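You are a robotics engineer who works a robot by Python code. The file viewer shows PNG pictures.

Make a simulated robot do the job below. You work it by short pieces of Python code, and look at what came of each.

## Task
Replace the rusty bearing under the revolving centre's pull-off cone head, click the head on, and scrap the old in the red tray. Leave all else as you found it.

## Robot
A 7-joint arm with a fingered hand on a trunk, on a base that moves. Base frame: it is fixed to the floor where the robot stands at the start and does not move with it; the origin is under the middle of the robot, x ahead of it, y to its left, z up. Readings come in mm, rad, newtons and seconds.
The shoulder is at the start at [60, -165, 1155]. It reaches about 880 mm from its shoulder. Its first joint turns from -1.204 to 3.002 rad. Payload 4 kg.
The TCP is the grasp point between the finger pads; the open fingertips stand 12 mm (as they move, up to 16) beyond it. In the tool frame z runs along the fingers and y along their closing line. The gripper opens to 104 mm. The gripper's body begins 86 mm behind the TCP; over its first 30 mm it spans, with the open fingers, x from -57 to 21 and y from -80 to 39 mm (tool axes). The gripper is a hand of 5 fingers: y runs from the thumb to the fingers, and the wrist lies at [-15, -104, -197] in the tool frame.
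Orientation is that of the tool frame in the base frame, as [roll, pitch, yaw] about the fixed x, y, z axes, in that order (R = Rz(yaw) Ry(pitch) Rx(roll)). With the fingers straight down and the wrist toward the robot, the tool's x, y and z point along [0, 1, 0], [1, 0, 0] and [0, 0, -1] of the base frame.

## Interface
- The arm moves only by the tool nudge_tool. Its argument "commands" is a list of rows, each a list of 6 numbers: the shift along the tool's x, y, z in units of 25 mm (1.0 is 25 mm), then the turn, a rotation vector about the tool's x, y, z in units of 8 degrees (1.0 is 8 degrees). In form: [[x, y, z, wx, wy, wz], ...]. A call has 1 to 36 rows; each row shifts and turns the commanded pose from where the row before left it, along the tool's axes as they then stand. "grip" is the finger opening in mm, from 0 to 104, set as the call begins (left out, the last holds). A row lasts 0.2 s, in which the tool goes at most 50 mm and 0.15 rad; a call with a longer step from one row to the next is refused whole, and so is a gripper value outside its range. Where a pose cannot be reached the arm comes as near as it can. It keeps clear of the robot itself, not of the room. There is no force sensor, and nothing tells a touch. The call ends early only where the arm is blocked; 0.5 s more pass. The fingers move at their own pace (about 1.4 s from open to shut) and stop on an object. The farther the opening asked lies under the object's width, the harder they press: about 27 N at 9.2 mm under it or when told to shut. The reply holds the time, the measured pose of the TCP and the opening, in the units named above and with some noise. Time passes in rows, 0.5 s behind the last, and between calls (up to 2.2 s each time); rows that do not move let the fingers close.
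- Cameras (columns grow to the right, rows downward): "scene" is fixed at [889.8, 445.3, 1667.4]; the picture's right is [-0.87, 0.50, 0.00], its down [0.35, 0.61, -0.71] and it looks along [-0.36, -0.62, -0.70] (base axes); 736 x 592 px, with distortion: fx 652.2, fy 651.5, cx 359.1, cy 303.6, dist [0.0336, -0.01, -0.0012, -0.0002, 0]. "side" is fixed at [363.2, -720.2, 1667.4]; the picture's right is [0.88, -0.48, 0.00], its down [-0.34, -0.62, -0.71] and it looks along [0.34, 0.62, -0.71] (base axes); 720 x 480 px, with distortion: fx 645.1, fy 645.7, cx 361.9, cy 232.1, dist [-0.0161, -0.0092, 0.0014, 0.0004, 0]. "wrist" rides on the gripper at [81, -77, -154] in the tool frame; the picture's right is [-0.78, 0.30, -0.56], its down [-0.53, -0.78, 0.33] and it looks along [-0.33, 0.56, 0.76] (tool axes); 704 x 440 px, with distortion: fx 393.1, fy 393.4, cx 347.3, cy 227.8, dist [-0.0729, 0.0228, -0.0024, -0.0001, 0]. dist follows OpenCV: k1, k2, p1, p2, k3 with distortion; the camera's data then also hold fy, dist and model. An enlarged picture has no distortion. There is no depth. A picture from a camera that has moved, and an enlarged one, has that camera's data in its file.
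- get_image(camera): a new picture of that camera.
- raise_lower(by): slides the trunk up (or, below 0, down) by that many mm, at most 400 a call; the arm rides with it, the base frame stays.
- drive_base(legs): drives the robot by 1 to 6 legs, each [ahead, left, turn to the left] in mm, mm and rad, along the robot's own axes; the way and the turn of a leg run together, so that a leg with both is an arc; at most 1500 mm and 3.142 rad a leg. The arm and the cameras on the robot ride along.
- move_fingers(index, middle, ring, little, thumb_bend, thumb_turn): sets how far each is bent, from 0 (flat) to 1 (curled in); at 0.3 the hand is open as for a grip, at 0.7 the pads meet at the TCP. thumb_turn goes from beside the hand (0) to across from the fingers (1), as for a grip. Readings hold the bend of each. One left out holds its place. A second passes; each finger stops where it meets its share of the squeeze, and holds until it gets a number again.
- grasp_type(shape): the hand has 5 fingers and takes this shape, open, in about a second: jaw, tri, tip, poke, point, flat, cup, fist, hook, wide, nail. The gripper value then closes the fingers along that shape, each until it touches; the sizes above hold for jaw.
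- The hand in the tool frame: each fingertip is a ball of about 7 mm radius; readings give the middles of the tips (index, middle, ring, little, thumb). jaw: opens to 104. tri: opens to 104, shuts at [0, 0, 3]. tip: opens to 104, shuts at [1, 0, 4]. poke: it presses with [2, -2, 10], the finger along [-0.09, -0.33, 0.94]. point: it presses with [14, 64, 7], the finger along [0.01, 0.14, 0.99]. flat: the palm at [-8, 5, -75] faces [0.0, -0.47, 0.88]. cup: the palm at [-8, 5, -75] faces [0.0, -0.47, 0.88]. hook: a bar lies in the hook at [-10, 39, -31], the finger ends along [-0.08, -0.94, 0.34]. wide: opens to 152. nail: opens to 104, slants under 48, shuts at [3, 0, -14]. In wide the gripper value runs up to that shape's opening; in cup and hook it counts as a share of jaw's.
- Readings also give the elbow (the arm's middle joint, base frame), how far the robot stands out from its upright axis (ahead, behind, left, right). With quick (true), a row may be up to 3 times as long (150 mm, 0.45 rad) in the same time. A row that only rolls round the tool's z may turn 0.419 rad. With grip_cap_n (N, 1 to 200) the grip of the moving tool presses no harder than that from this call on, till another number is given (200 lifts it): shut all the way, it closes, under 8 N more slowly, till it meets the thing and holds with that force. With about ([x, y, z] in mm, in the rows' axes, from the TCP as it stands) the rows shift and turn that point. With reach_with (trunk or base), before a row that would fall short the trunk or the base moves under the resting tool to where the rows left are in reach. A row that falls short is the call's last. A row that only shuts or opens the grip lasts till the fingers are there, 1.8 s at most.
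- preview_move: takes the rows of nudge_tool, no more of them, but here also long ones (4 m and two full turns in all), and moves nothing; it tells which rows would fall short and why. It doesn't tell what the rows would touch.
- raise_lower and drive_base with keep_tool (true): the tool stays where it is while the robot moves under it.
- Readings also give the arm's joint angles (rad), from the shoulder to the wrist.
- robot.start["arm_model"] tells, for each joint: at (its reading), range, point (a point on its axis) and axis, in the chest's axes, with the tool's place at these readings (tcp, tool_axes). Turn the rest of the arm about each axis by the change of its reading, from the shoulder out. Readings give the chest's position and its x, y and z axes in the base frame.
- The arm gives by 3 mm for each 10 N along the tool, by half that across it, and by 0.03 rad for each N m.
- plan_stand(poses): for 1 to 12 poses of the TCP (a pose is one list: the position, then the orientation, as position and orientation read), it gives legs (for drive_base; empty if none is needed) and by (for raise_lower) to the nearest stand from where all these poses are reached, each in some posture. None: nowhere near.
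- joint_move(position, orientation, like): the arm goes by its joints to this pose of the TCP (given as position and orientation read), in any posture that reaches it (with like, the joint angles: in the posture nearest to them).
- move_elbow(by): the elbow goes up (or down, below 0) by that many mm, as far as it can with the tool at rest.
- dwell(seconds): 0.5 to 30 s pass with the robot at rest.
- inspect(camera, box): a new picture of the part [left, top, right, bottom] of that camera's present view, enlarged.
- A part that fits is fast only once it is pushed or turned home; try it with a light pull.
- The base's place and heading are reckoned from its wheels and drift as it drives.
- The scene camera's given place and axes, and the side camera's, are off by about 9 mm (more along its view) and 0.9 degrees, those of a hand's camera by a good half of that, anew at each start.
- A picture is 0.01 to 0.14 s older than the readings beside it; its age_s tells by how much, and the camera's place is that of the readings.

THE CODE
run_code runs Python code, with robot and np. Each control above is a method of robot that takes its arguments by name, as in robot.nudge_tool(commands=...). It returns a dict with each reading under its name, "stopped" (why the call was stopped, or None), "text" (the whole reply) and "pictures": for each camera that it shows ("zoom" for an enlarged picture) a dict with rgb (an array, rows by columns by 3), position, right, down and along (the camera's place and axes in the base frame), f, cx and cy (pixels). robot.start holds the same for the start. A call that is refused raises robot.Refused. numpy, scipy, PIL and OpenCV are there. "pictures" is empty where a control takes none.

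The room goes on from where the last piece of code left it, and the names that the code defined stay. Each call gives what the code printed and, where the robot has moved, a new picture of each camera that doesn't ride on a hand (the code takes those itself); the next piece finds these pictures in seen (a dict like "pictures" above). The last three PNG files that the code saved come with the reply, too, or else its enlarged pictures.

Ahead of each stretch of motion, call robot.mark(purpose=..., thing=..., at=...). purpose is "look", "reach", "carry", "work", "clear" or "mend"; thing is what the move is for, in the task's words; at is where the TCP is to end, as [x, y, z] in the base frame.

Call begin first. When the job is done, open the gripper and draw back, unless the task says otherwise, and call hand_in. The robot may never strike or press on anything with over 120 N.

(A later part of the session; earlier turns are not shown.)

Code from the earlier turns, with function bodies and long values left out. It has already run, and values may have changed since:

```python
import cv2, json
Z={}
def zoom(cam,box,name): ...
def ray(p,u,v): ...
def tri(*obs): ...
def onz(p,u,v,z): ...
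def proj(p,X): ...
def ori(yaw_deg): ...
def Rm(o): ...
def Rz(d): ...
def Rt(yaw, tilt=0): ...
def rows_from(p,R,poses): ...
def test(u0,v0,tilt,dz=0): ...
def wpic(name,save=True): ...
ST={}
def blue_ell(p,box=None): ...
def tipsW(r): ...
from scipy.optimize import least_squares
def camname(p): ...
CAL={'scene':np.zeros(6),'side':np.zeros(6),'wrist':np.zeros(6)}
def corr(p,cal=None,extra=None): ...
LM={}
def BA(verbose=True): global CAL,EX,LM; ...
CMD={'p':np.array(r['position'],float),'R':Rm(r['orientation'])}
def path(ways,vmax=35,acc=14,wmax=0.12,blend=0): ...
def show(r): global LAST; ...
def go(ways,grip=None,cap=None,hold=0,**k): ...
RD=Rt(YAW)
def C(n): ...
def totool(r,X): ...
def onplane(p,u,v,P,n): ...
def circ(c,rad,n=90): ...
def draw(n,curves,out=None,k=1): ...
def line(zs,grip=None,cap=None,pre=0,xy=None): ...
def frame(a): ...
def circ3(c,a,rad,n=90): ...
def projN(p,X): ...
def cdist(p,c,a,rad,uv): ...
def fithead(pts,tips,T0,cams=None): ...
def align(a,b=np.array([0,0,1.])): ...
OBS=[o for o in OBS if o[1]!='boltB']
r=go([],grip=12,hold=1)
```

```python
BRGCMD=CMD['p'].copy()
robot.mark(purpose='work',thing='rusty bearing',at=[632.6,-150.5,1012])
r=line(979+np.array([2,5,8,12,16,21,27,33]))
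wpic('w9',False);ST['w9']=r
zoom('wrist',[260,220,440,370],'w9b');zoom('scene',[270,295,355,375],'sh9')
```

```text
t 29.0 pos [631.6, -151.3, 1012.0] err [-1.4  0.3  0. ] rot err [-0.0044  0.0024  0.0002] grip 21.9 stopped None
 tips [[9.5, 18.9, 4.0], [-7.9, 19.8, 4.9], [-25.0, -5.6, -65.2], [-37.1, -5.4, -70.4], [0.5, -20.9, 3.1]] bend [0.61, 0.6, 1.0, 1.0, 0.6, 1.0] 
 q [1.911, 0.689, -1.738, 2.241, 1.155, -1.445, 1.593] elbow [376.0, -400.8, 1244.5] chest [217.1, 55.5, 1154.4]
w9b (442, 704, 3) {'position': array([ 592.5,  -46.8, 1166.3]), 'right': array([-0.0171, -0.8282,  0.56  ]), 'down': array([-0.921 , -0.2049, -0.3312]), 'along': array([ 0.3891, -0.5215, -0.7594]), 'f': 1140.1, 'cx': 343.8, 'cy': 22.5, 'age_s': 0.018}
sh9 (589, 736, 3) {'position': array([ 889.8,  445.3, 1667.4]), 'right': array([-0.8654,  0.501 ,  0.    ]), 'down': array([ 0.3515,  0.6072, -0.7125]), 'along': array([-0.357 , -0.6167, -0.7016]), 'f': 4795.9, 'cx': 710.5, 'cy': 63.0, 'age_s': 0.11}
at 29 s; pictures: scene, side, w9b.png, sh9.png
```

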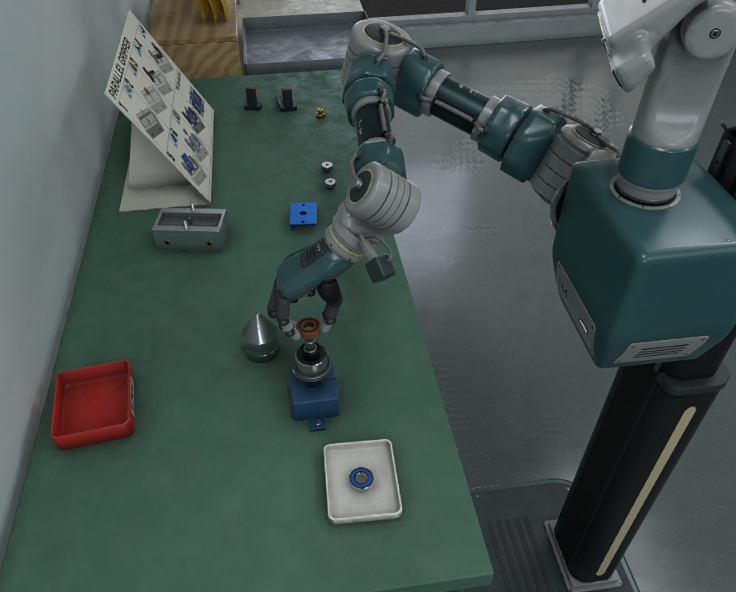

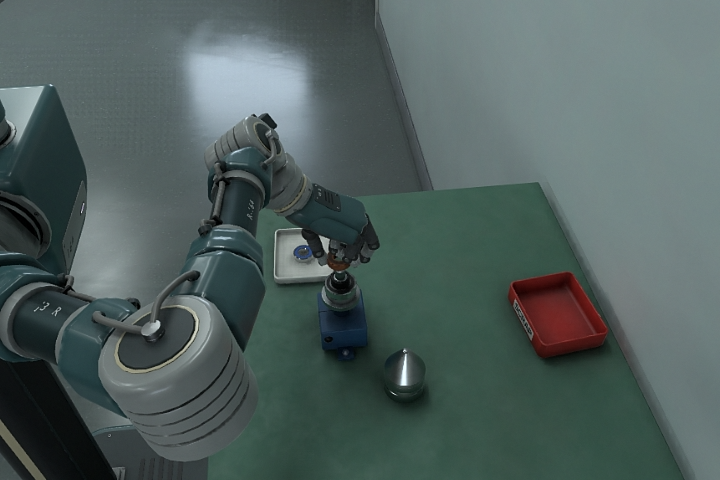

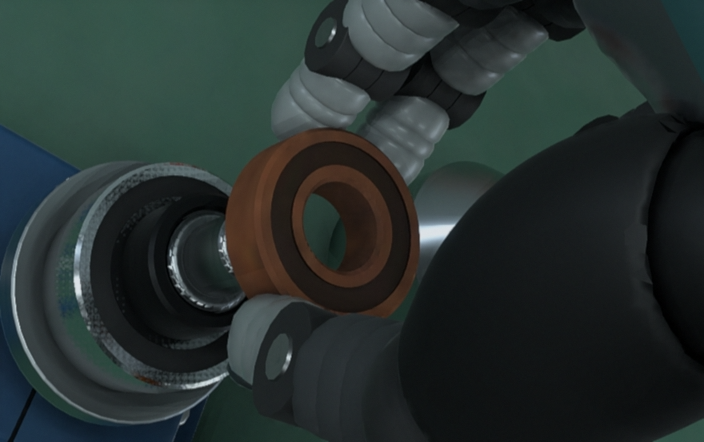

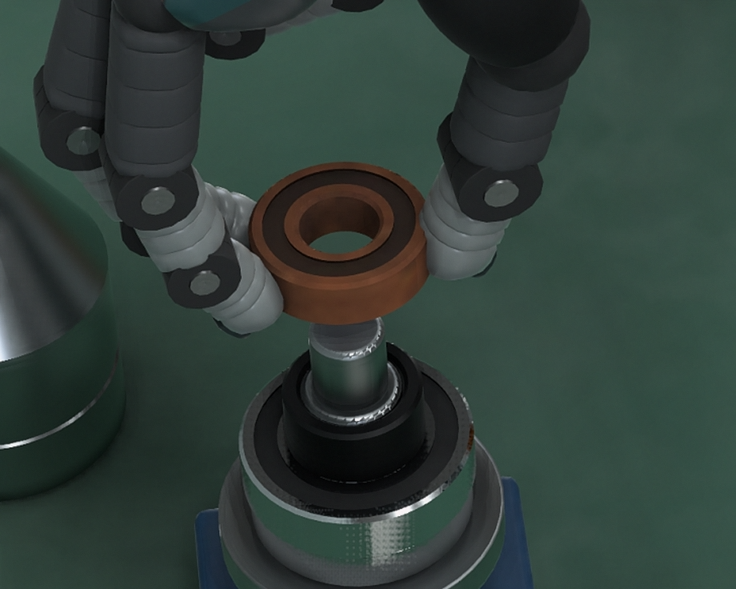

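```python
p=CMD['p'];TR=np.array([927,-297,867.])
ways=[(p+[20,-8,8],RD),(TR+[0,0,85],RD),(TR,RD)]
ps=path(ways,vmax=42,acc=12,blend=35);print(np.array([q for q,_ in ps]).round())
pv=robot.preview_move(commands=rows_from(CMD['p'],CMD['R'],ps));print(pv['text'])
if pv['text'].startswith('every row'):
    robot.mark(purpose='carry',thing='rusty bearing',at=[float(x) for x in TR])
    r=go(ways,vmax=42,acc=12,blend=35)
    wpic('w10');ST['w10']=r
    zoom('scene',[35,330,175,455],'sh10');zoom('side',[480,245,630,375],'dh10')
```

```text
[[ 643. -156. 1016.]
 [ 664. -165. 1015.]
 [ 694. -180. 1010.]
 [ 729. -198. 1001.]
 [ 764. -215.  992.]
 [ 800. -233.  984.]
 [ 835. -251.  975.]
 [ 870. -269.  966.]
 [ 905. -286.  957.]
 [ 925. -296.  934.]
 [ 927. -297.  902.]
 [ 927. -297.  879.]
 [ 927. -297.  867.]]
every row is in reach
fingertips at the last pose, as now bent (base frame): [[948.0, -293.0, 863.0], [942.0, -310.0, 863.0], [913.0, -317.0, 932.0], [908.0, -328.0, 938.0], [908.0, -287.0, 864.0]]
t 32.8 pos [927.6, -296.3, 868.3] err [0.6 0.7 1.3] rot err [-0.0044  0.0024  0.0002] grip 22.0 stopped None
 tips [[8.6, 20.0, 5.1], [-10.1, 20.1, 4.2], [-24.5, -4.0, -65.9], [-37.1, -5.4, -70.4], [1.5, -20.8, 3.2]] bend [0.59, 0.6, 1.0, 1.0, 0.59, 1.0] 
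 q [1.494, 0.173, -1.759, 0.667, 1.285, -0.838, 0.674] elbow [508.1, -279.5, 1124.9] chest [218.9, 55.3, 1153.4]
sh10 (589, 736, 3) {'position': array([ 889.8,  445.3, 1667.4]), 'right': array([-0.8654,  0.501 ,  0.    ]), 'down': array([ 0.3515,  0.6072, -0.7125]), 'along': array([-0.357 , -0.6167, -0.7016]), 'f': 3080.8, 'cx': 1560.7, 'cy': -124.9, 'age_s': 0.098}
dh10 (482, 720, 3) {'position': array([ 363.2, -720.2, 1667.4]), 'right': array([ 0.8769, -0.4807,  0.    ]), 'down': array([-0.3396, -0.6194, -0.7078]), 'along': array([ 0.3403,  0.6206, -0.7064]), 'f': 2386.9, 'cx': -356.0, 'cy': -47.2, 'age_s': 0.046}
at 33 s; pictures: scene, side, w10.png, sh10.png, dh10.png
```

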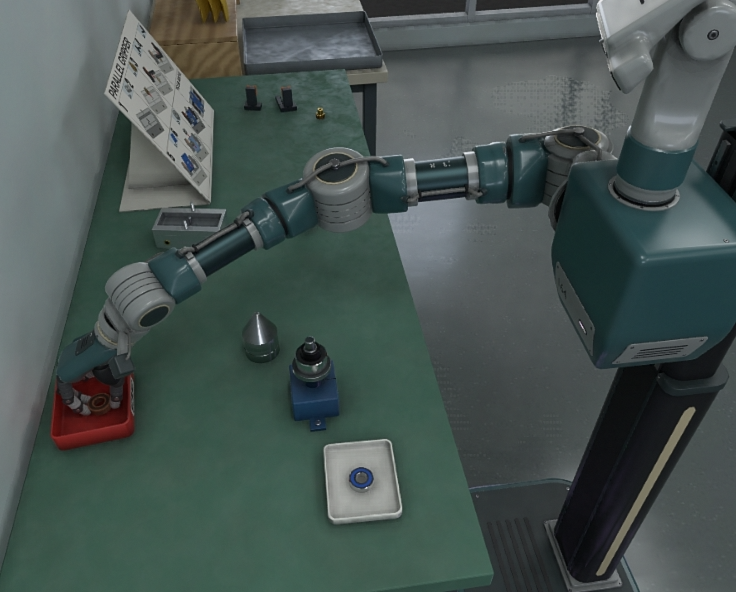

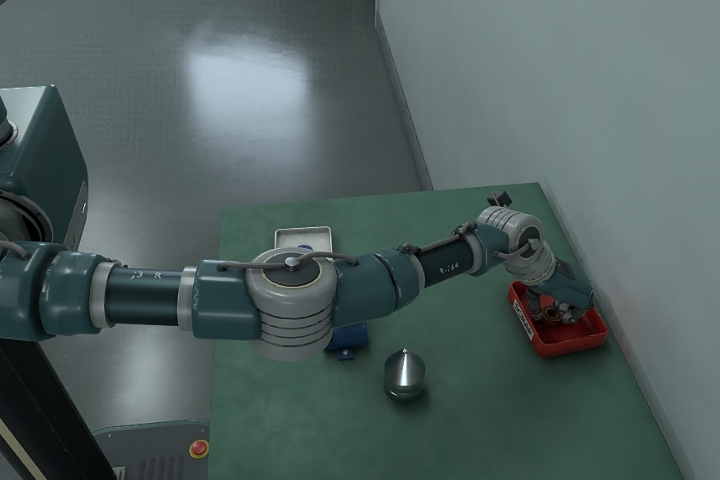

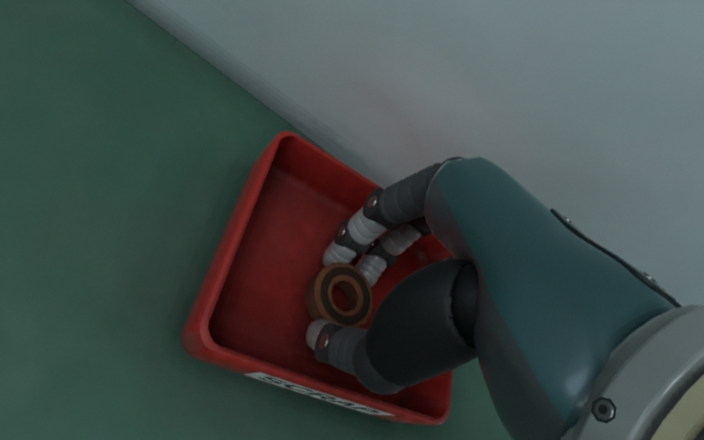

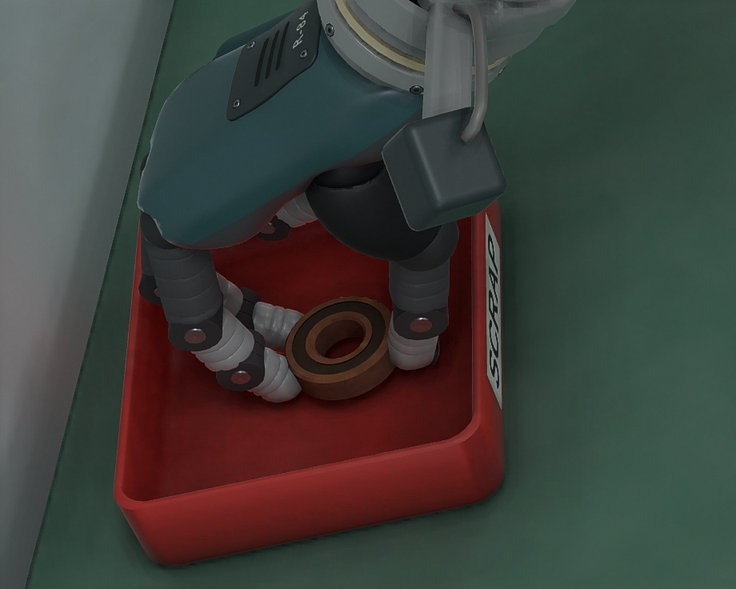

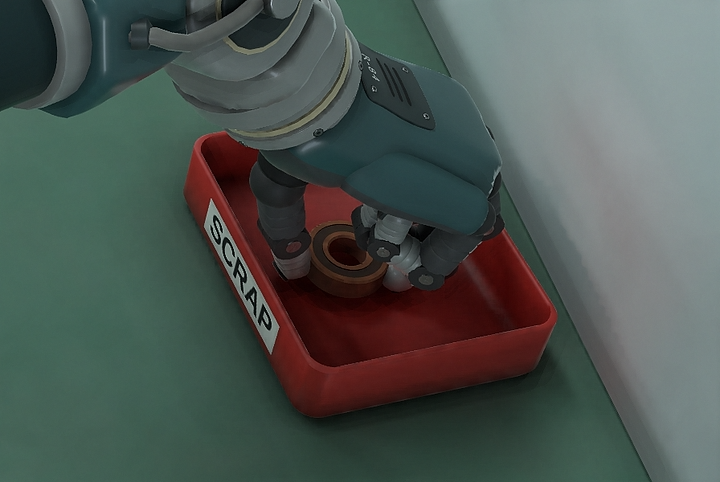

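```python
robot.mark(purpose='clear',thing='rusty bearing',at=[927,-297,950])
r=go([],grip=48,hold=1)
p=CMD['p'];NB=np.array([643.4,16.3,865])
ways=[(p+[0,0,100],RD),(np.r_[NB[:2]+[25,-10],965],RD),(np.r_[NB[:2]+[0,-1],935],RD),(np.r_[NB[:2]+[0,-1],892],RD)]
ps=path(ways,vmax=44,acc=13,blend=35);print(np.array([q for q,_ in ps]).round())
pv=robot.preview_move(commands=rows_from(CMD['p'],CMD['R'],ps));print(pv['text'])
if pv['text'].startswith('every row'):
    robot.mark(purpose='reach',thing='new bearing',at=[643.4,16.3,865])
    r=go(ways,vmax=44,acc=13,blend=35)
    wpic('w11',False);ST['w11']=r
    zoom('wrist',[230,220,420,370],'w11b');zoom('scene',[305,420,415,525],'sh11');zoom('scene',[35,350,155,455],'sr11')
```

```text
t 34.5 pos [927.8, -296.0, 868.5] err [0.8 1.  1.5] rot err [-0.0044  0.0024  0.0002] grip 48.1 stopped None
 tips [[8.0, 30.8, 4.2], [-9.4, 31.0, 4.5], [-24.6, -6.7, -56.7], [-37.2, -7.7, -63.6], [0.7, -31.5, 2.8]] bend [0.52, 0.51, 0.96, 0.97, 0.51, 1.0] 
 q [1.494, 0.171, -1.759, 0.665, 1.286, -0.84, 0.672] elbow [507.8, -276.5, 1124.2] chest [219.0, 55.5, 1153.4]
[[ 927. -297.  880.]
 [ 927. -297.  905.]
 [ 926. -296.  942.]
 [ 913. -281.  965.]
 [ 887. -250.  967.]
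 [ 859. -217.  966.]
 [ 831. -184.  966.]
 [ 803. -152.  966.]
 [ 775. -119.  966.]
 [ 747.  -86.  966.]
 [ 720.  -54.  965.]
 [ 692.  -21.  965.]
 [ 664.    5.  956.]
 [ 647.   14.  928.]
 [ 643.   15.  905.]
 [ 643.   15.  892.]]
every row is in reach
fingertips at the last pose, as now bent (base frame): [[675.0, 13.0, 888.0], [668.0, -3.0, 888.0], [627.0, -4.0, 949.0], [622.0, -15.0, 955.0], [613.0, 29.0, 889.0]]
t 38.8 pos [642.5, 15.8, 890.7] err [-0.9  0.5 -1.3] rot err [-0.0044  0.0024  0.0002] grip 48.1 stopped None
 tips [[8.0, 30.8, 4.2], [-9.4, 31.0, 4.5], [-25.1, -7.4, -56.4], [-35.3, -8.6, -61.6], [0.7, -31.5, 2.8]] bend [0.52, 0.51, 0.95, 0.96, 0.51, 1.0] 
 q [1.684, 0.108, -1.876, 2.07, 0.935, -1.541, 2.051] elbow [515.9, -259.2, 1190.5] chest [216.9, 56.9, 1155.7]
w11b (442, 704, 3) {'position': array([ 602.4,  119.9, 1046.1]), 'right': array([-0.0151, -0.8279,  0.5607]), 'down': array([-0.9204, -0.2078, -0.3314]), 'along': array([ 0.3908, -0.521 , -0.7588]), 'f': 1137.4, 'cx': 417.9, 'cy': 22.5, 'age_s': 0.021}
sh11 (589, 736, 3) {'position': array([ 889.8,  445.3, 1667.4]), 'right': array([-0.8654,  0.501 ,  0.    ]), 'down': array([ 0.3515,  0.6072, -0.7125]), 'along': array([-0.357 , -0.6167, -0.7016]), 'f': 3671.7, 'cx': 362.8, 'cy': -655.8, 'age_s': 0.079}
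sr11 (589, 736, 3) {'position': array([ 889.8,  445.3, 1667.4]), 'right': array([-0.8654,  0.501 ,  0.    ]), 'down': array([ 0.3515,  0.6072, -0.7125]), 'along': array([-0.357 , -0.6167, -0.7016]), 'f': 3668.8, 'cx': 1843.8, 'cy': -260.6, 'age_s': 0.079}
at 39 s; pictures: scene, side, w11b.png, sh11.png, sr11.png
```

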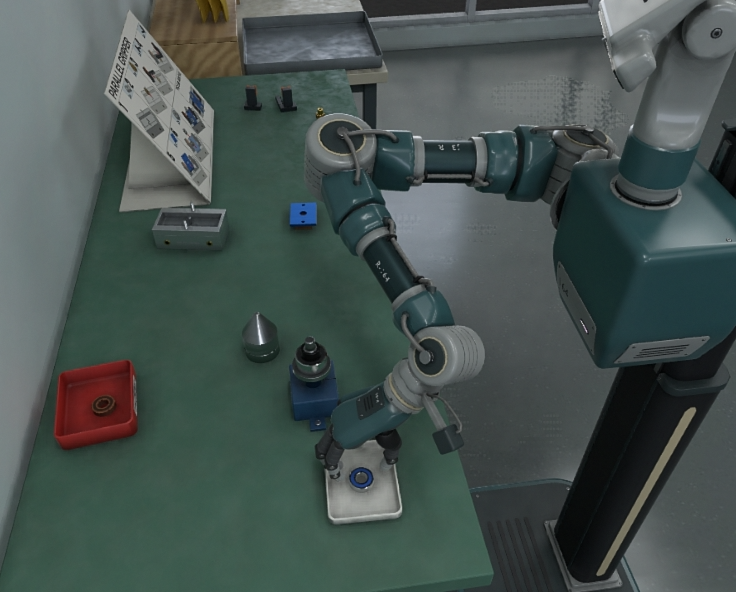

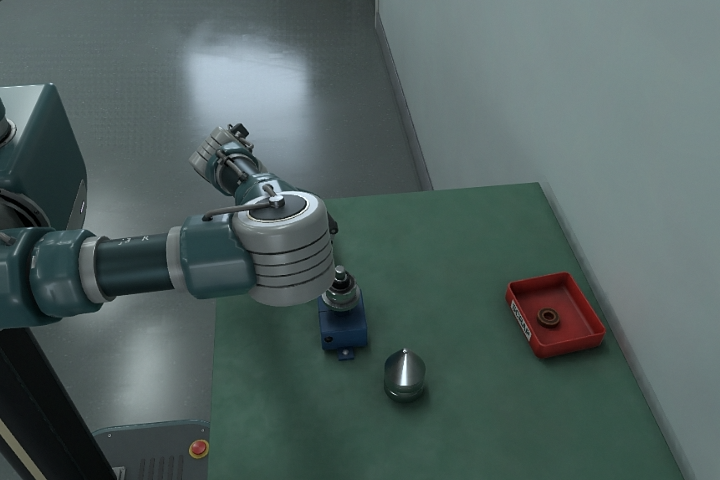

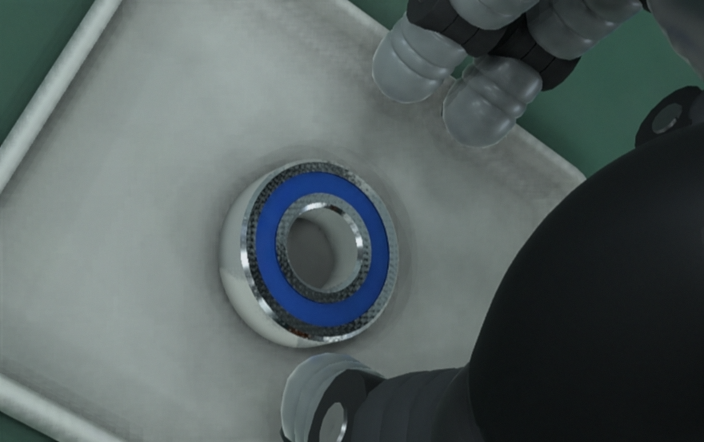

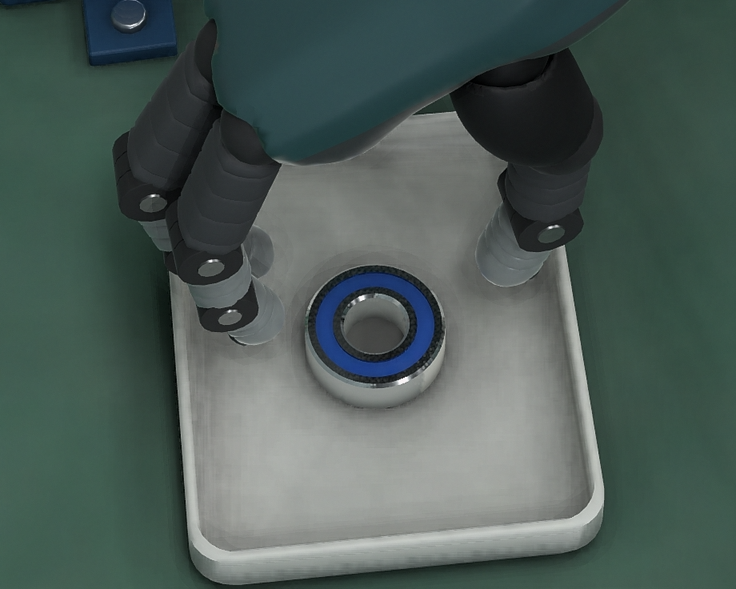

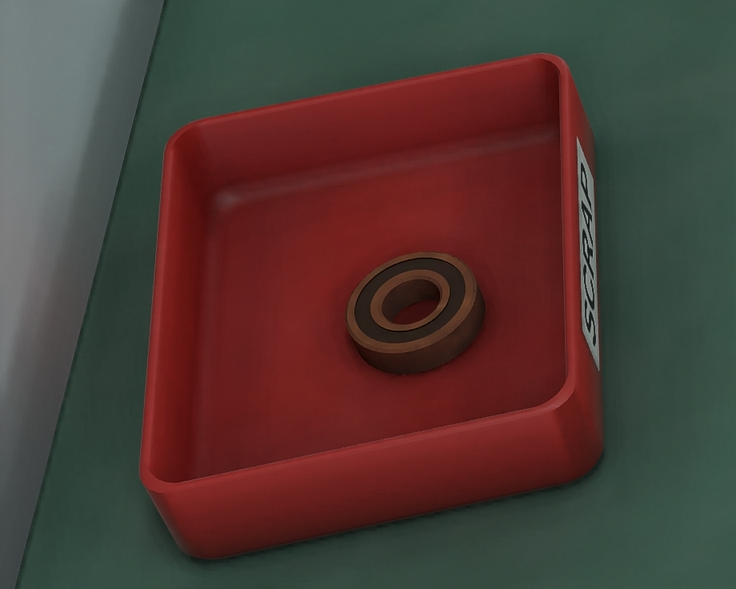

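```python
e=blue_ell(Z['w11b']);print(e,blue_ell(Z['sh11'],(290,250,460,400)))
print(proj(corr(Z['w11b']),LM['brg']))
OBS+=[('w11b','brg',e[1][0],e[1][1],1.0)]
tw=tipsW(ST['w11']);print([proj(C('sh11'),X).round() for X in tw],[proj(corr(Z['w11b']),X).round() for X in tw])
BA(False);print(LM['brg'],totool(ST['w11'],LM['brg']),LM['spin'],CAL)
B=LM['brg']
cur=[circ(B,17.5),circ(B-[0,0,11],17.5),circ(B,7.5)]
draw('w11b',cur);draw('sh11',cur)
```

```text
[array([321.2, 248.8, 130.4, 155.5, 165. ]), array([323. , 247.9,  95.6, 112.4, 165.5])] [array([374.5, 324.6, 103.2, 117.9,  90.3]), array([374.4, 324. ,  76.4,  85.3,  87.9])]
[320.93939457 241.74464266]
[array([256., 318.]), array([246., 257.]), array([393.,  40.]), array([392.,  -8.]), array([504., 258.])] [array([401.,  63.]), array([470., 109.]), array([739., 271.]), array([817., 306.]), array([323., 393.])]
[642.70360452  15.91970428 864.9820713 ] [ 0.3  0.2 25.7] [ 632.55870877 -150.50229227  987.19892337] {'scene': array([-1.65394651, -5.06848804,  0.99815991,  0.87715203, -0.20331409,
       -0.16573151]), 'side': array([-0.0432    , -6.14522066,  8.41531493,  0.53602785, -0.39898715,
        0.21564582]), 'wrist': array([ 1.97290799,  1.24534524, -9.81930859, -0.16360417,  0.02917532,
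       -0.17647845])}
at 39 s; pictures: w11b_o.png, sh11_o.png
```

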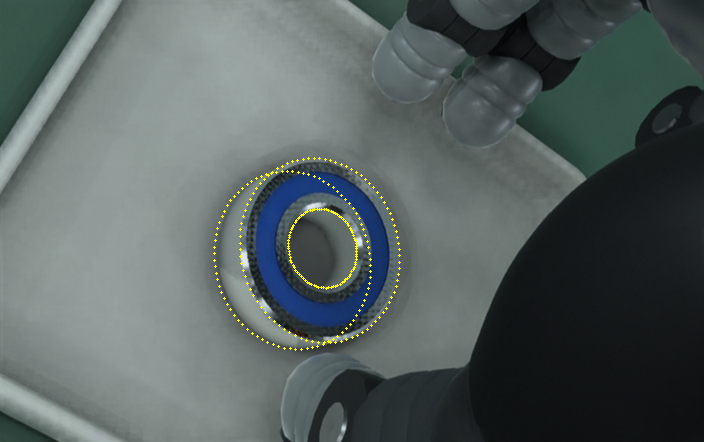

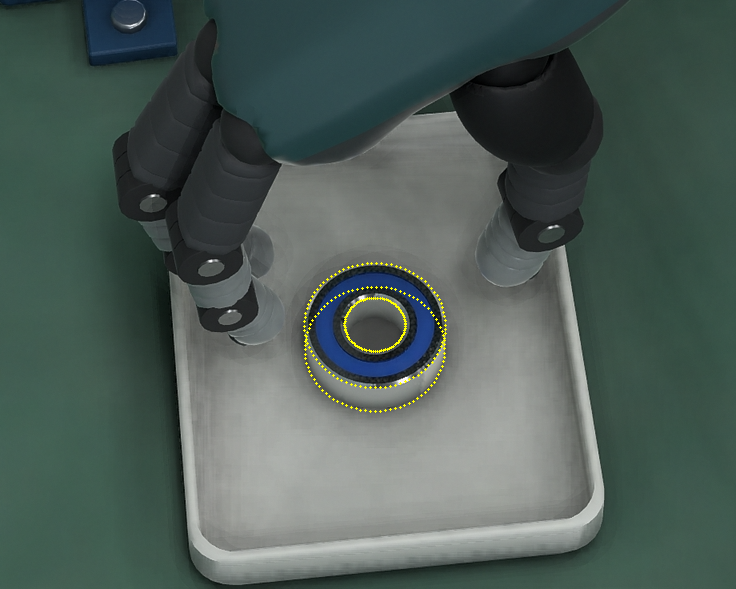

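```python
r=go([([643.5,15.4,865.3],RD)],vmax=10,acc=4)
r=go([],grip=12,hold=1)
wpic('w12',False);ST['w12']=r
zoom('wrist',[260,220,440,370],'w12b');zoom('scene',[320,440,405,515],'sh12')
print(blue_ell(Z['w12b']))
```

```text
t 40.3 pos [644.4, 15.6, 865.3] err [0.9 0.2 0. ] rot err [-0.0052  0.0004  0.0002] grip 48.1 stopped None
 tips [[8.0, 30.8, 4.2], [-9.4, 31.0, 4.5], [-25.1, -7.4, -56.4], [-35.3, -8.6, -61.6], [0.7, -31.5, 2.8]] bend [0.52, 0.51, 0.95, 0.96, 0.51, 1.0] 
 q [1.642, 0.093, -1.93, 2.044, 0.876, -1.517, 2.075] elbow [517.5, -258.2, 1173.8] chest [217.3, 57.3, 1157.0]
t 41.2 pos [644.1, 15.7, 865.2] err [ 0.6  0.3 -0.1] rot err [-0.0044  0.0024  0.0002] grip 27.1 stopped None
 tips [[9.3, 20.0, 4.0], [-9.7, 20.1, 3.9], [-24.9, -6.6, -57.2], [-36.1, -8.3, -63.4], [0.3, -22.2, 2.9]] bend [0.6, 0.6, 0.96, 0.97, 0.59, 1.0] 
 q [1.642, 0.093, -1.93, 2.044, 0.878, -1.517, 2.075] elbow [517.5, -258.2, 1173.8] chest [217.4, 57.3, 1157.0]
w12b (442, 704, 3) {'position': array([ 604.4,  120.1, 1019.8]), 'right': array([-0.0158, -0.8282,  0.5603]), 'down': array([-0.9209, -0.2062, -0.3307]), 'along': array([ 0.3894, -0.5212, -0.7594]), 'f': 1140.1, 'cx': 343.8, 'cy': 22.5, 'age_s': 0.03}
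sh12 (589, 736, 3) {'position': array([ 889.8,  445.3, 1667.4]), 'right': array([-0.8654,  0.501 ,  0.    ]), 'down': array([ 0.3515,  0.6072, -0.7125]), 'along': array([-0.357 , -0.6167, -0.7016]), 'f': 5140.4, 'cx': 340.9, 'cy': -1075.5, 'age_s': 0.089}
[array([321.2, 229.2, 134.9, 169.1, 161.7]), array([324.1, 228.9, 101.8, 125.3, 162.6])]
at 41 s; pictures: scene, side, w12b.png, sh12.png
```

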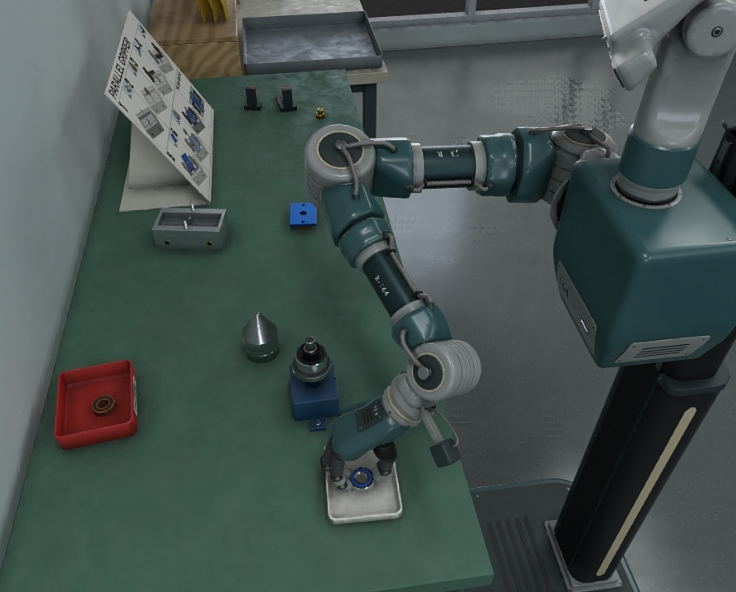

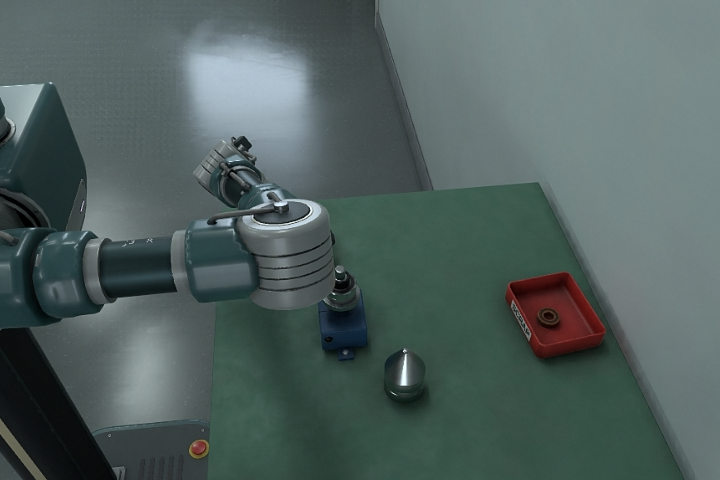

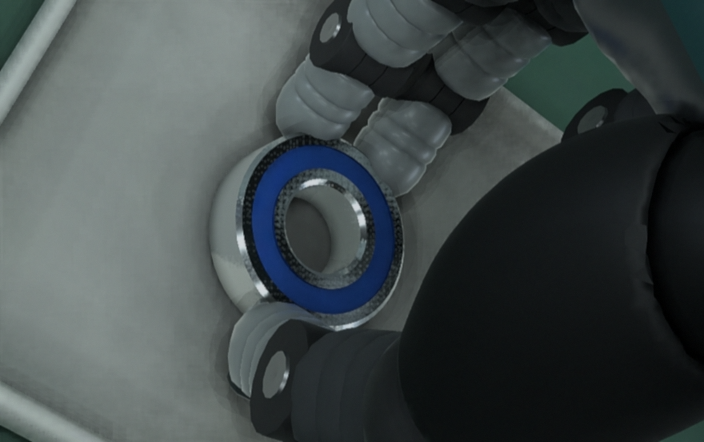

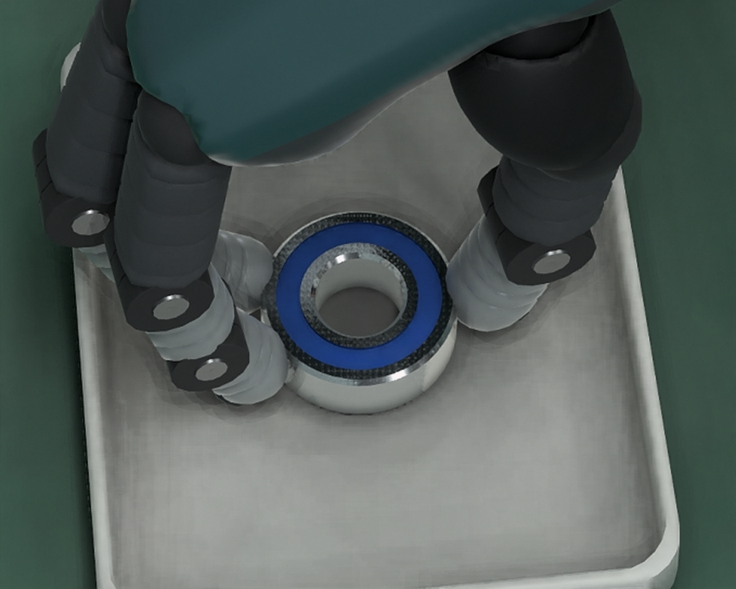

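```python
robot.mark(purpose='carry',thing='new bearing',at=[632.6,-150.5,981])
r=line(865.3+np.array([3,9,17,27,37]),pre=1)
wpic('w13',False);ST['w13']=r
zoom('wrist',[260,220,440,370],'w13b');zoom('scene',[320,430,405,505],'sh13')
print(blue_ell(Z['w13b']),blue_ell(Z['sh13']))
```

```text
t 42.9 pos [643.2, 17.4, 902.5] err [-0.3  2.   0.2] rot err [-0.0044  0.0024  0.0002] grip 23.2 stopped None
 tips [[9.3, 20.0, 4.0], [-9.5, 18.9, 3.7], [-25.2, -4.2, -65.1], [-35.5, -5.8, -70.6], [0.3, -22.2, 2.9]] bend [0.6, 0.61, 1.0, 1.0, 0.59, 1.0] 
 q [1.695, 0.112, -1.852, 2.072, 0.956, -1.555, 2.039] elbow [513.2, -260.8, 1194.9] chest [217.5, 57.3, 1157.0]
w13b (442, 704, 3) {'position': array([ 604.2,  121.4, 1057.5]), 'right': array([-0.0156, -0.8281,  0.5604]), 'down': array([-0.9212, -0.2059, -0.33  ]), 'along': array([ 0.3887, -0.5214, -0.7596]), 'f': 1140.1, 'cx': 343.8, 'cy': 22.5, 'age_s': 0.025}
sh13 (589, 736, 3) {'position': array([ 889.8,  445.3, 1667.4]), 'right': array([-0.8654,  0.501 ,  0.    ]), 'down': array([ 0.3515,  0.6072, -0.7125]), 'along': array([-0.357 , -0.6167, -0.7016]), 'f': 5134.7, 'cx': 340.9, 'cy': -995.7, 'age_s': 0.05}
[array([318.7, 227.8, 136.7, 170. , 160.1]), array([321.3, 227.5, 101.7, 124.5, 162.7])] [array([363.1, 267.4, 147.6, 168.9,  89.7]), array([363. , 266.2, 109.8, 123.7,  87.1])]
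at 43 s; pictures: scene, side, w13b.png, sh13.png
```

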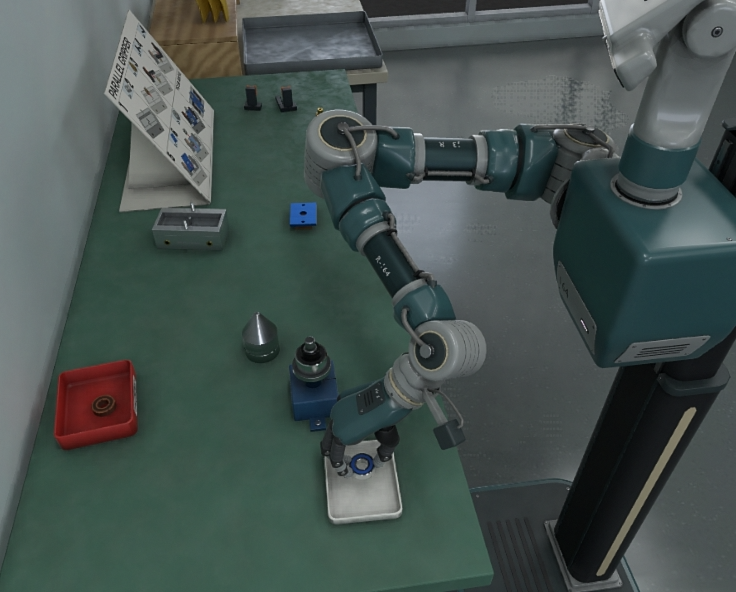

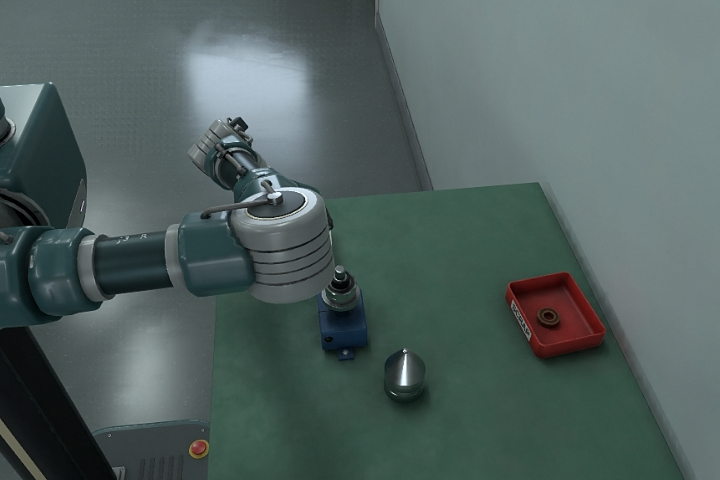

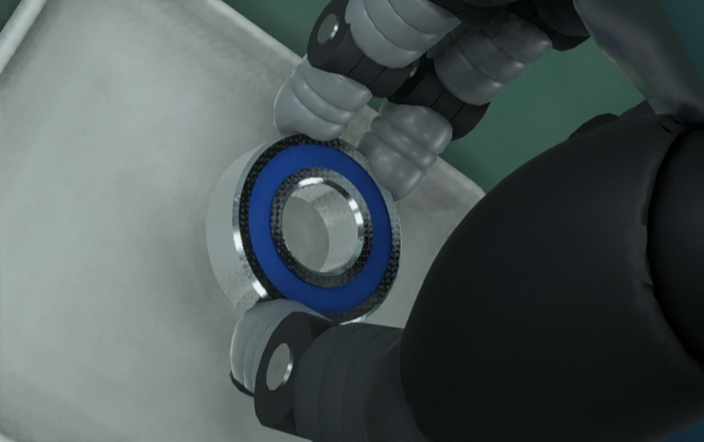

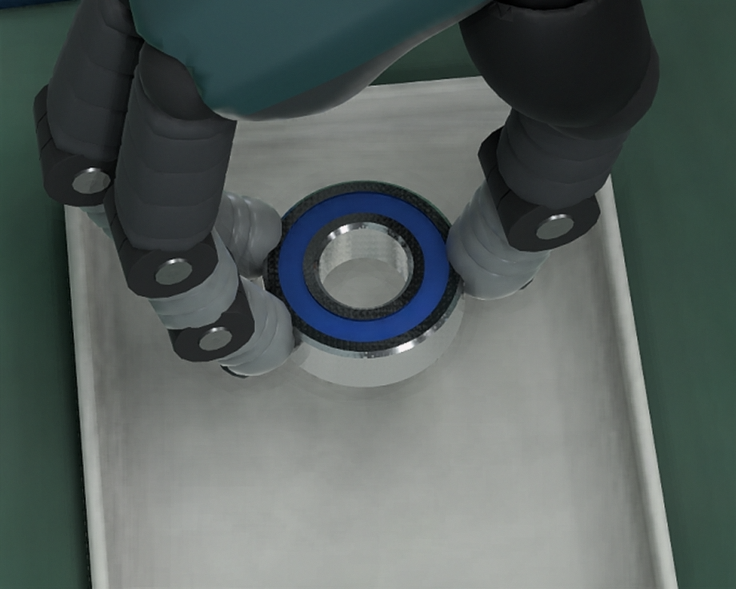

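```python
p=CMD['p']
ways=[(np.r_[p[:2]+[0,-12],1028],RD),([632.6,-151.6,1028],RD),([632.6,-151.6,1003],RD)]
ps=path(ways,vmax=32,acc=9,blend=30);print(np.array([q for q,_ in ps]).round())
r=go(ways,vmax=32,acc=9,blend=30)
wpic('w14',False);ST['w14']=r
zoom('wrist',[260,220,440,370],'w14b');zoom('scene',[275,305,345,370],'sh14');zoom('side',[305,235,375,300],'dh14')
print(blue_ell(Z['w14b'],(200,110,420,340)),blue_ell(Z['sh14']))
```

```text
[[ 644.   15.  911.]
 [ 644.   13.  927.]
 [ 644.   11.  952.]
 [ 644.    8.  981.]
 [ 643.    4. 1009.]
 [ 642.  -11. 1025.]
 [ 641.  -38. 1028.]
 [ 638.  -68. 1028.]
 [ 636.  -97. 1028.]
 [ 634. -127. 1028.]
 [ 633. -145. 1022.]
 [ 633. -152. 1011.]
 [ 633. -152. 1003.]]
t 45.8 pos [633.5, -149.4, 1003.2] err [0.9 2.2 0.2] rot err [-0.0026  0.0017  0.0002] grip 23.8 stopped None
 tips [[8.3, 20.4, 3.4], [-9.5, 18.9, 3.7], [-24.9, -4.0, -66.3], [-37.2, -4.9, -71.3], [0.4, -21.9, 3.4]] bend [0.6, 0.61, 1.0, 1.0, 0.59, 1.0] 
 q [1.847, 0.689, -1.707, 2.243, 1.112, -1.468, 1.593] elbow [380.0, -398.3, 1230.3] chest [217.8, 54.9, 1156.9]
w14b (442, 704, 3) {'position': array([ 593.3,  -45.6, 1158.3]), 'right': array([-0.0174, -0.8305,  0.5567]), 'down': array([-0.9213, -0.2031, -0.3317]), 'along': array([ 0.3886, -0.5186, -0.7616]), 'f': 1140.1, 'cx': 343.8, 'cy': 22.5, 'age_s': 0.032}
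sh14 (589, 736, 3) {'position': array([ 889.8,  445.3, 1667.4]), 'right': array([-0.8654,  0.501 ,  0.    ]), 'down': array([ 0.3515,  0.6072, -0.7125]), 'along': array([-0.357 , -0.6167, -0.7016]), 'f': 5903.6, 'cx': 812.1, 'cy': -12.8, 'age_s': 0.058}
dh14 (482, 720, 3) {'position': array([ 363.2, -720.2, 1667.4]), 'right': array([ 0.8769, -0.4807,  0.    ]), 'down': array([-0.3396, -0.6194, -0.7078]), 'along': array([ 0.3403,  0.6206, -0.7064]), 'f': 4792.3, 'cx': 522.9, 'cy': -21.9, 'age_s': 0.072}
[array([318.6, 227.7, 138.1, 170.4, 160. ]), array([320.7, 227.2, 102.5, 124. , 162.1])] [array([361.4, 259.4, 135.7, 186.8,  84.7]), array([361.6, 258.2, 101.6, 136.5,  83.2])]
at 46 s; pictures: scene, side, w14b.png, sh14.png, dh14.png
```

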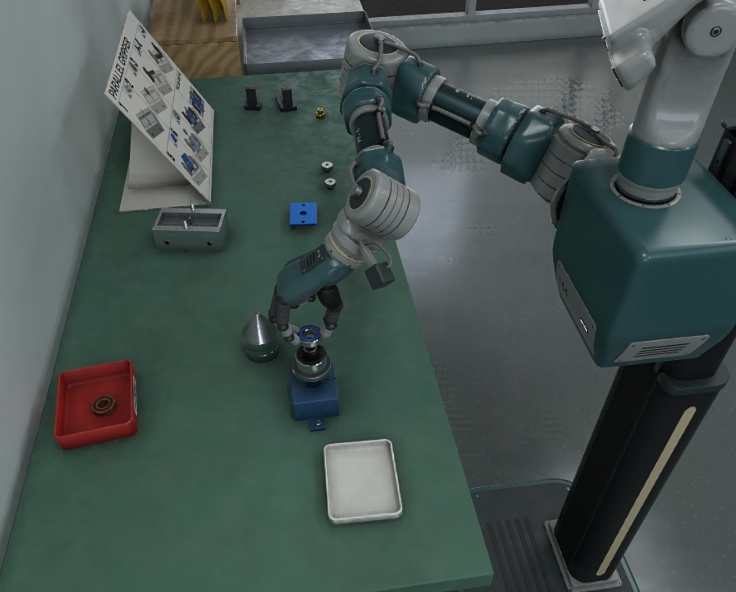

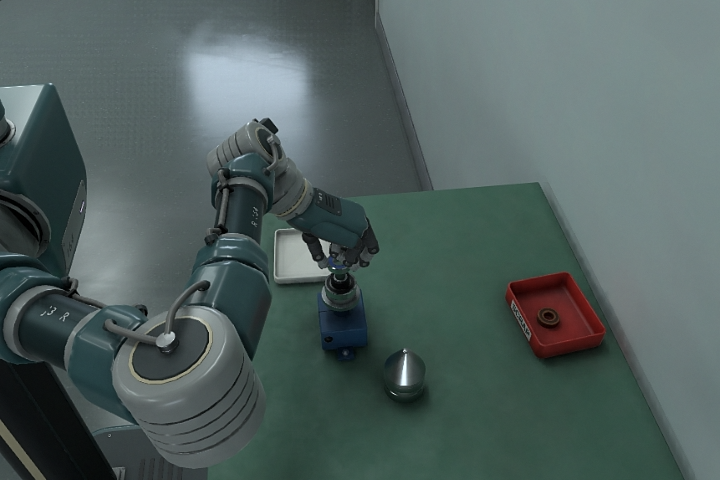

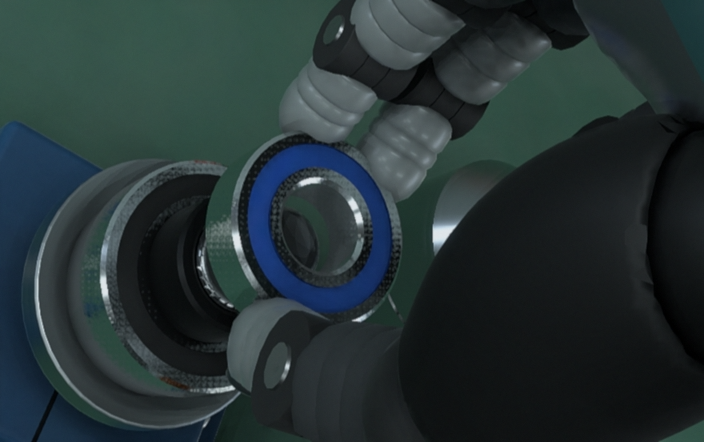

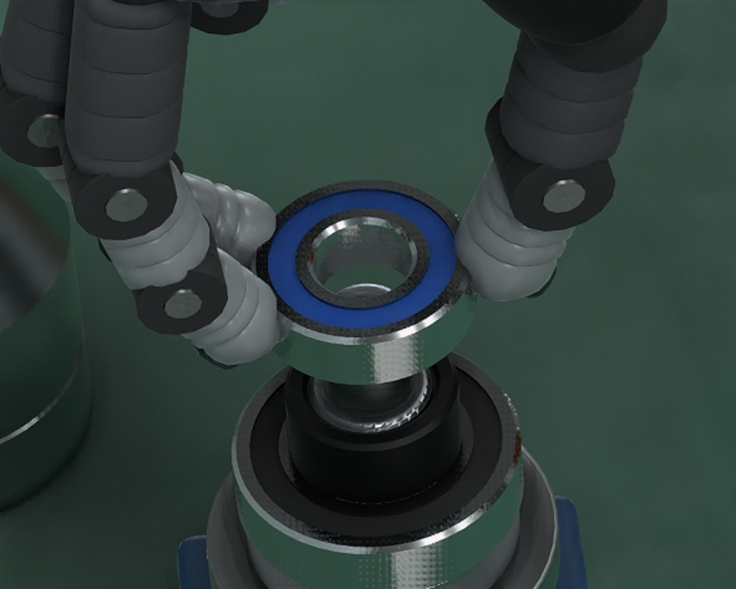

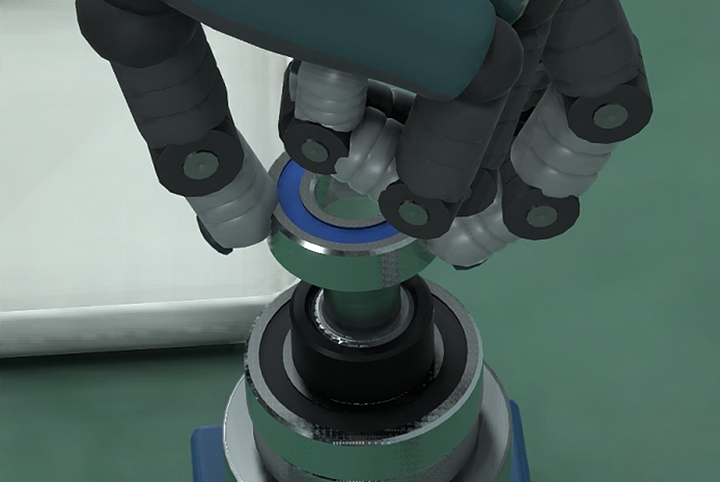

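```python
def blue_pts(n,box):
    im=cv2.GaussianBlur(Z[n]['rgb'],(3,3),0).astype(float);s=im[...,2]-(im[...,0]+im[...,1])/2
    sub=s[box[1]:box[3],box[0]:box[2]];th=np.percentile(sub[sub>30],60)*.55
    m=np.zeros(s.shape,np.uint8);m[box[1]:box[3],box[0]:box[2]]=sub>th
    m=cv2.resize((cv2.resize(s,None,fx=3,fy=3)>th).astype(np.uint8)*cv2.resize(cv2.dilate(m,np.ones((5,5))),None,fx=3,fy=3,interpolation=0),None,fx=1,fy=1)
    cs,_=cv2.findContours(m,cv2.RETR_LIST,cv2.CHAIN_APPROX_NONE)
    P=np.vstack([c[:,0] for c in cs if len(c)>150]);return ((P+.5)/3-.5)[::25]
def fitbrg(items,X0,fixaxis=False):
    data=[(C(n),blue_pts(n,b)) for n,b in items]
    def res(x):
        a=np.array([x[3],x[4],1.]);a/=np.linalg.norm(a);o=[]
        for p,P in data:
            d=np.outer((P[:,0]-p['cx'])/p['f'],p['right'])+np.outer((P[:,1]-p['cy'])/p['f'],p['down'])+p['along']
            t=((x[:3]-p['position'])@a)/(d@a);rr=np.linalg.norm(p['position']+d*t[:,None]-x[:3],axis=1)
            o+=list(np.where(rr>12.7,rr-x[5],rr-x[6]))
        return np.array(o)
    s=least_squares(res,np.r_[X0,0,0,14.7,10.7],loss='cauchy',f_scale=.5)
    s=least_squares(res,s.x,loss='cauchy',f_scale=.15)
    print([n for n,_ in items],s.x.round(3),np.median(np.abs(res(s.x))).round(3));return s.x
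x14=fitbrg([('sh14',(250,170,470,345)),('dh14',(265,150,420,255))],[633,-150,1003])
x14w=fitbrg([('sh14',(250,170,470,345)),('dh14',(265,150,420,255)),('w14b',(230,120,410,330))],[633,-150,1003])
print('spindle (fixed cams)',tri((C('sp1'),342,132),(C('dp1'),361,165)),'old',tri((C('sp1'),343,153.5),(C('dp1'),361.5,196)))
for n in ['sh14','dh14']: draw(n,[circ(x14[:3],14.7),circ(x14[:3],10.7),circ(np.r_[LM['spin'][:2],956.5],23.3)])
```

```text
['sh14', 'dh14'] [ 6.33097e+02 -1.48331e+02  1.00217e+03  1.50000e-02  2.00000e-02
  1.46030e+01  1.06420e+01] 0.063
['sh14', 'dh14', 'w14b'] [ 6.327010e+02 -1.489060e+02  1.001866e+03  4.500000e-02  7.300000e-02
  1.434400e+01  1.039900e+01] 0.237
spindle (fixed cams) (array([ 632.5, -150.5,  987.2]), [0.1, 0.1]) old (array([ 632.5, -150.7,  982. ]), [0.0, 0.0])
at 46 s; pictures: sh14_o.png, dh14_o.png
```

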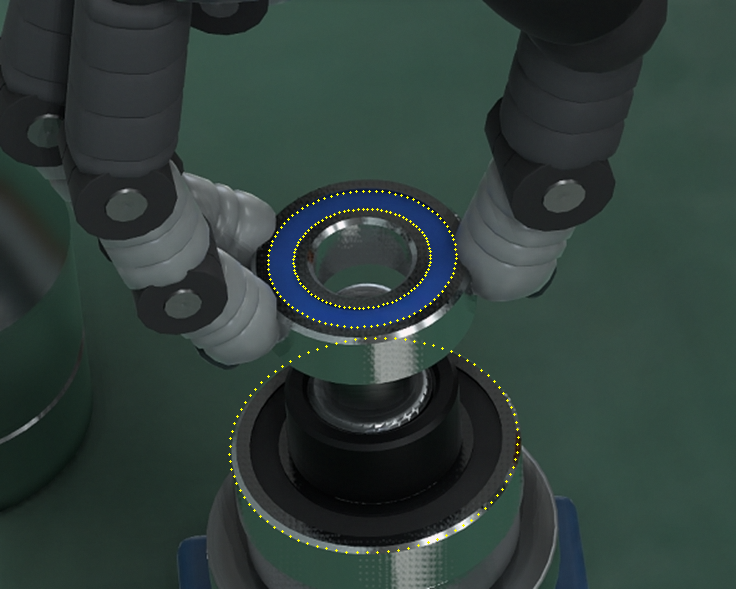

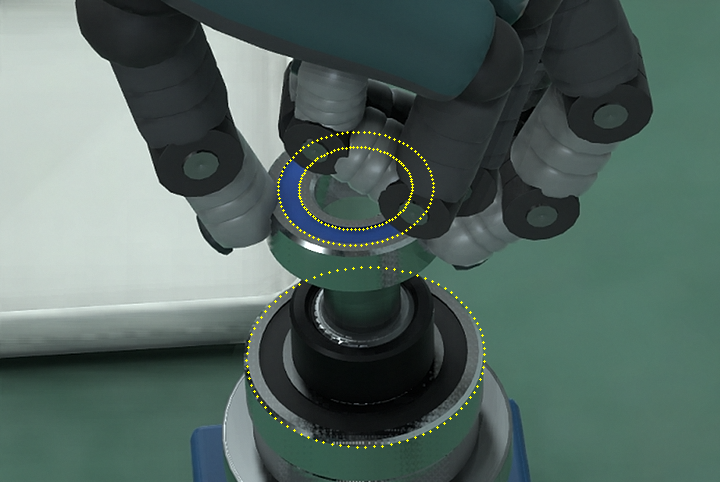

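```python
r=line([1001.3,1000],xy=CMD['p'][:2]+[-0.5,-2.0])
zoom('scene',[275,305,345,370],'sh15');zoom('side',[305,235,375,300],'dh15')
x15=fitbrg([('sh15',(250,170,470,355)),('dh15',(265,150,420,270))],[633,-150,1000])
```

```text
t 46.5 pos [633.2, -151.5, 1000.3] err [1.1 2.1 0.3] rot err [-0.0026  0.0017  0.0002] grip 23.8 stopped None
 tips [[8.3, 20.4, 3.4], [-9.5, 18.9, 3.7], [-24.9, -4.0, -66.3], [-37.2, -4.9, -71.3], [0.4, -21.9, 3.4]] bend [0.6, 0.61, 1.0, 1.0, 0.59, 1.0] 
 q [1.841, 0.696, -1.712, 2.246, 1.103, -1.464, 1.593] elbow [377.4, -402.0, 1222.1] chest [217.6, 54.8, 1156.8]
sh15 (589, 736, 3) {'position': array([ 889.8,  445.3, 1667.4]), 'right': array([-0.8654,  0.501 ,  0.    ]), 'down': array([ 0.3515,  0.6072, -0.7125]), 'along': array([-0.357 , -0.6167, -0.7016]), 'f': 5903.6, 'cx': 812.1, 'cy': -12.8, 'age_s': 0.089}
dh15 (482, 720, 3) {'position': array([ 363.2, -720.2, 1667.4]), 'right': array([ 0.8769, -0.4807,  0.    ]), 'down': array([-0.3396, -0.6194, -0.7078]), 'along': array([ 0.3403,  0.6206, -0.7064]), 'f': 4792.3, 'cx': 522.9, 'cy': -21.9, 'age_s': 0.103}
['sh15', 'dh15'] [ 6.32047e+02 -1.50427e+02  9.99762e+02  1.30000e-02  2.00000e-02
  1.45950e+01  1.06410e+01] 0.07
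at 47 s; pictures: scene, side, sh15.png, dh15.png
```

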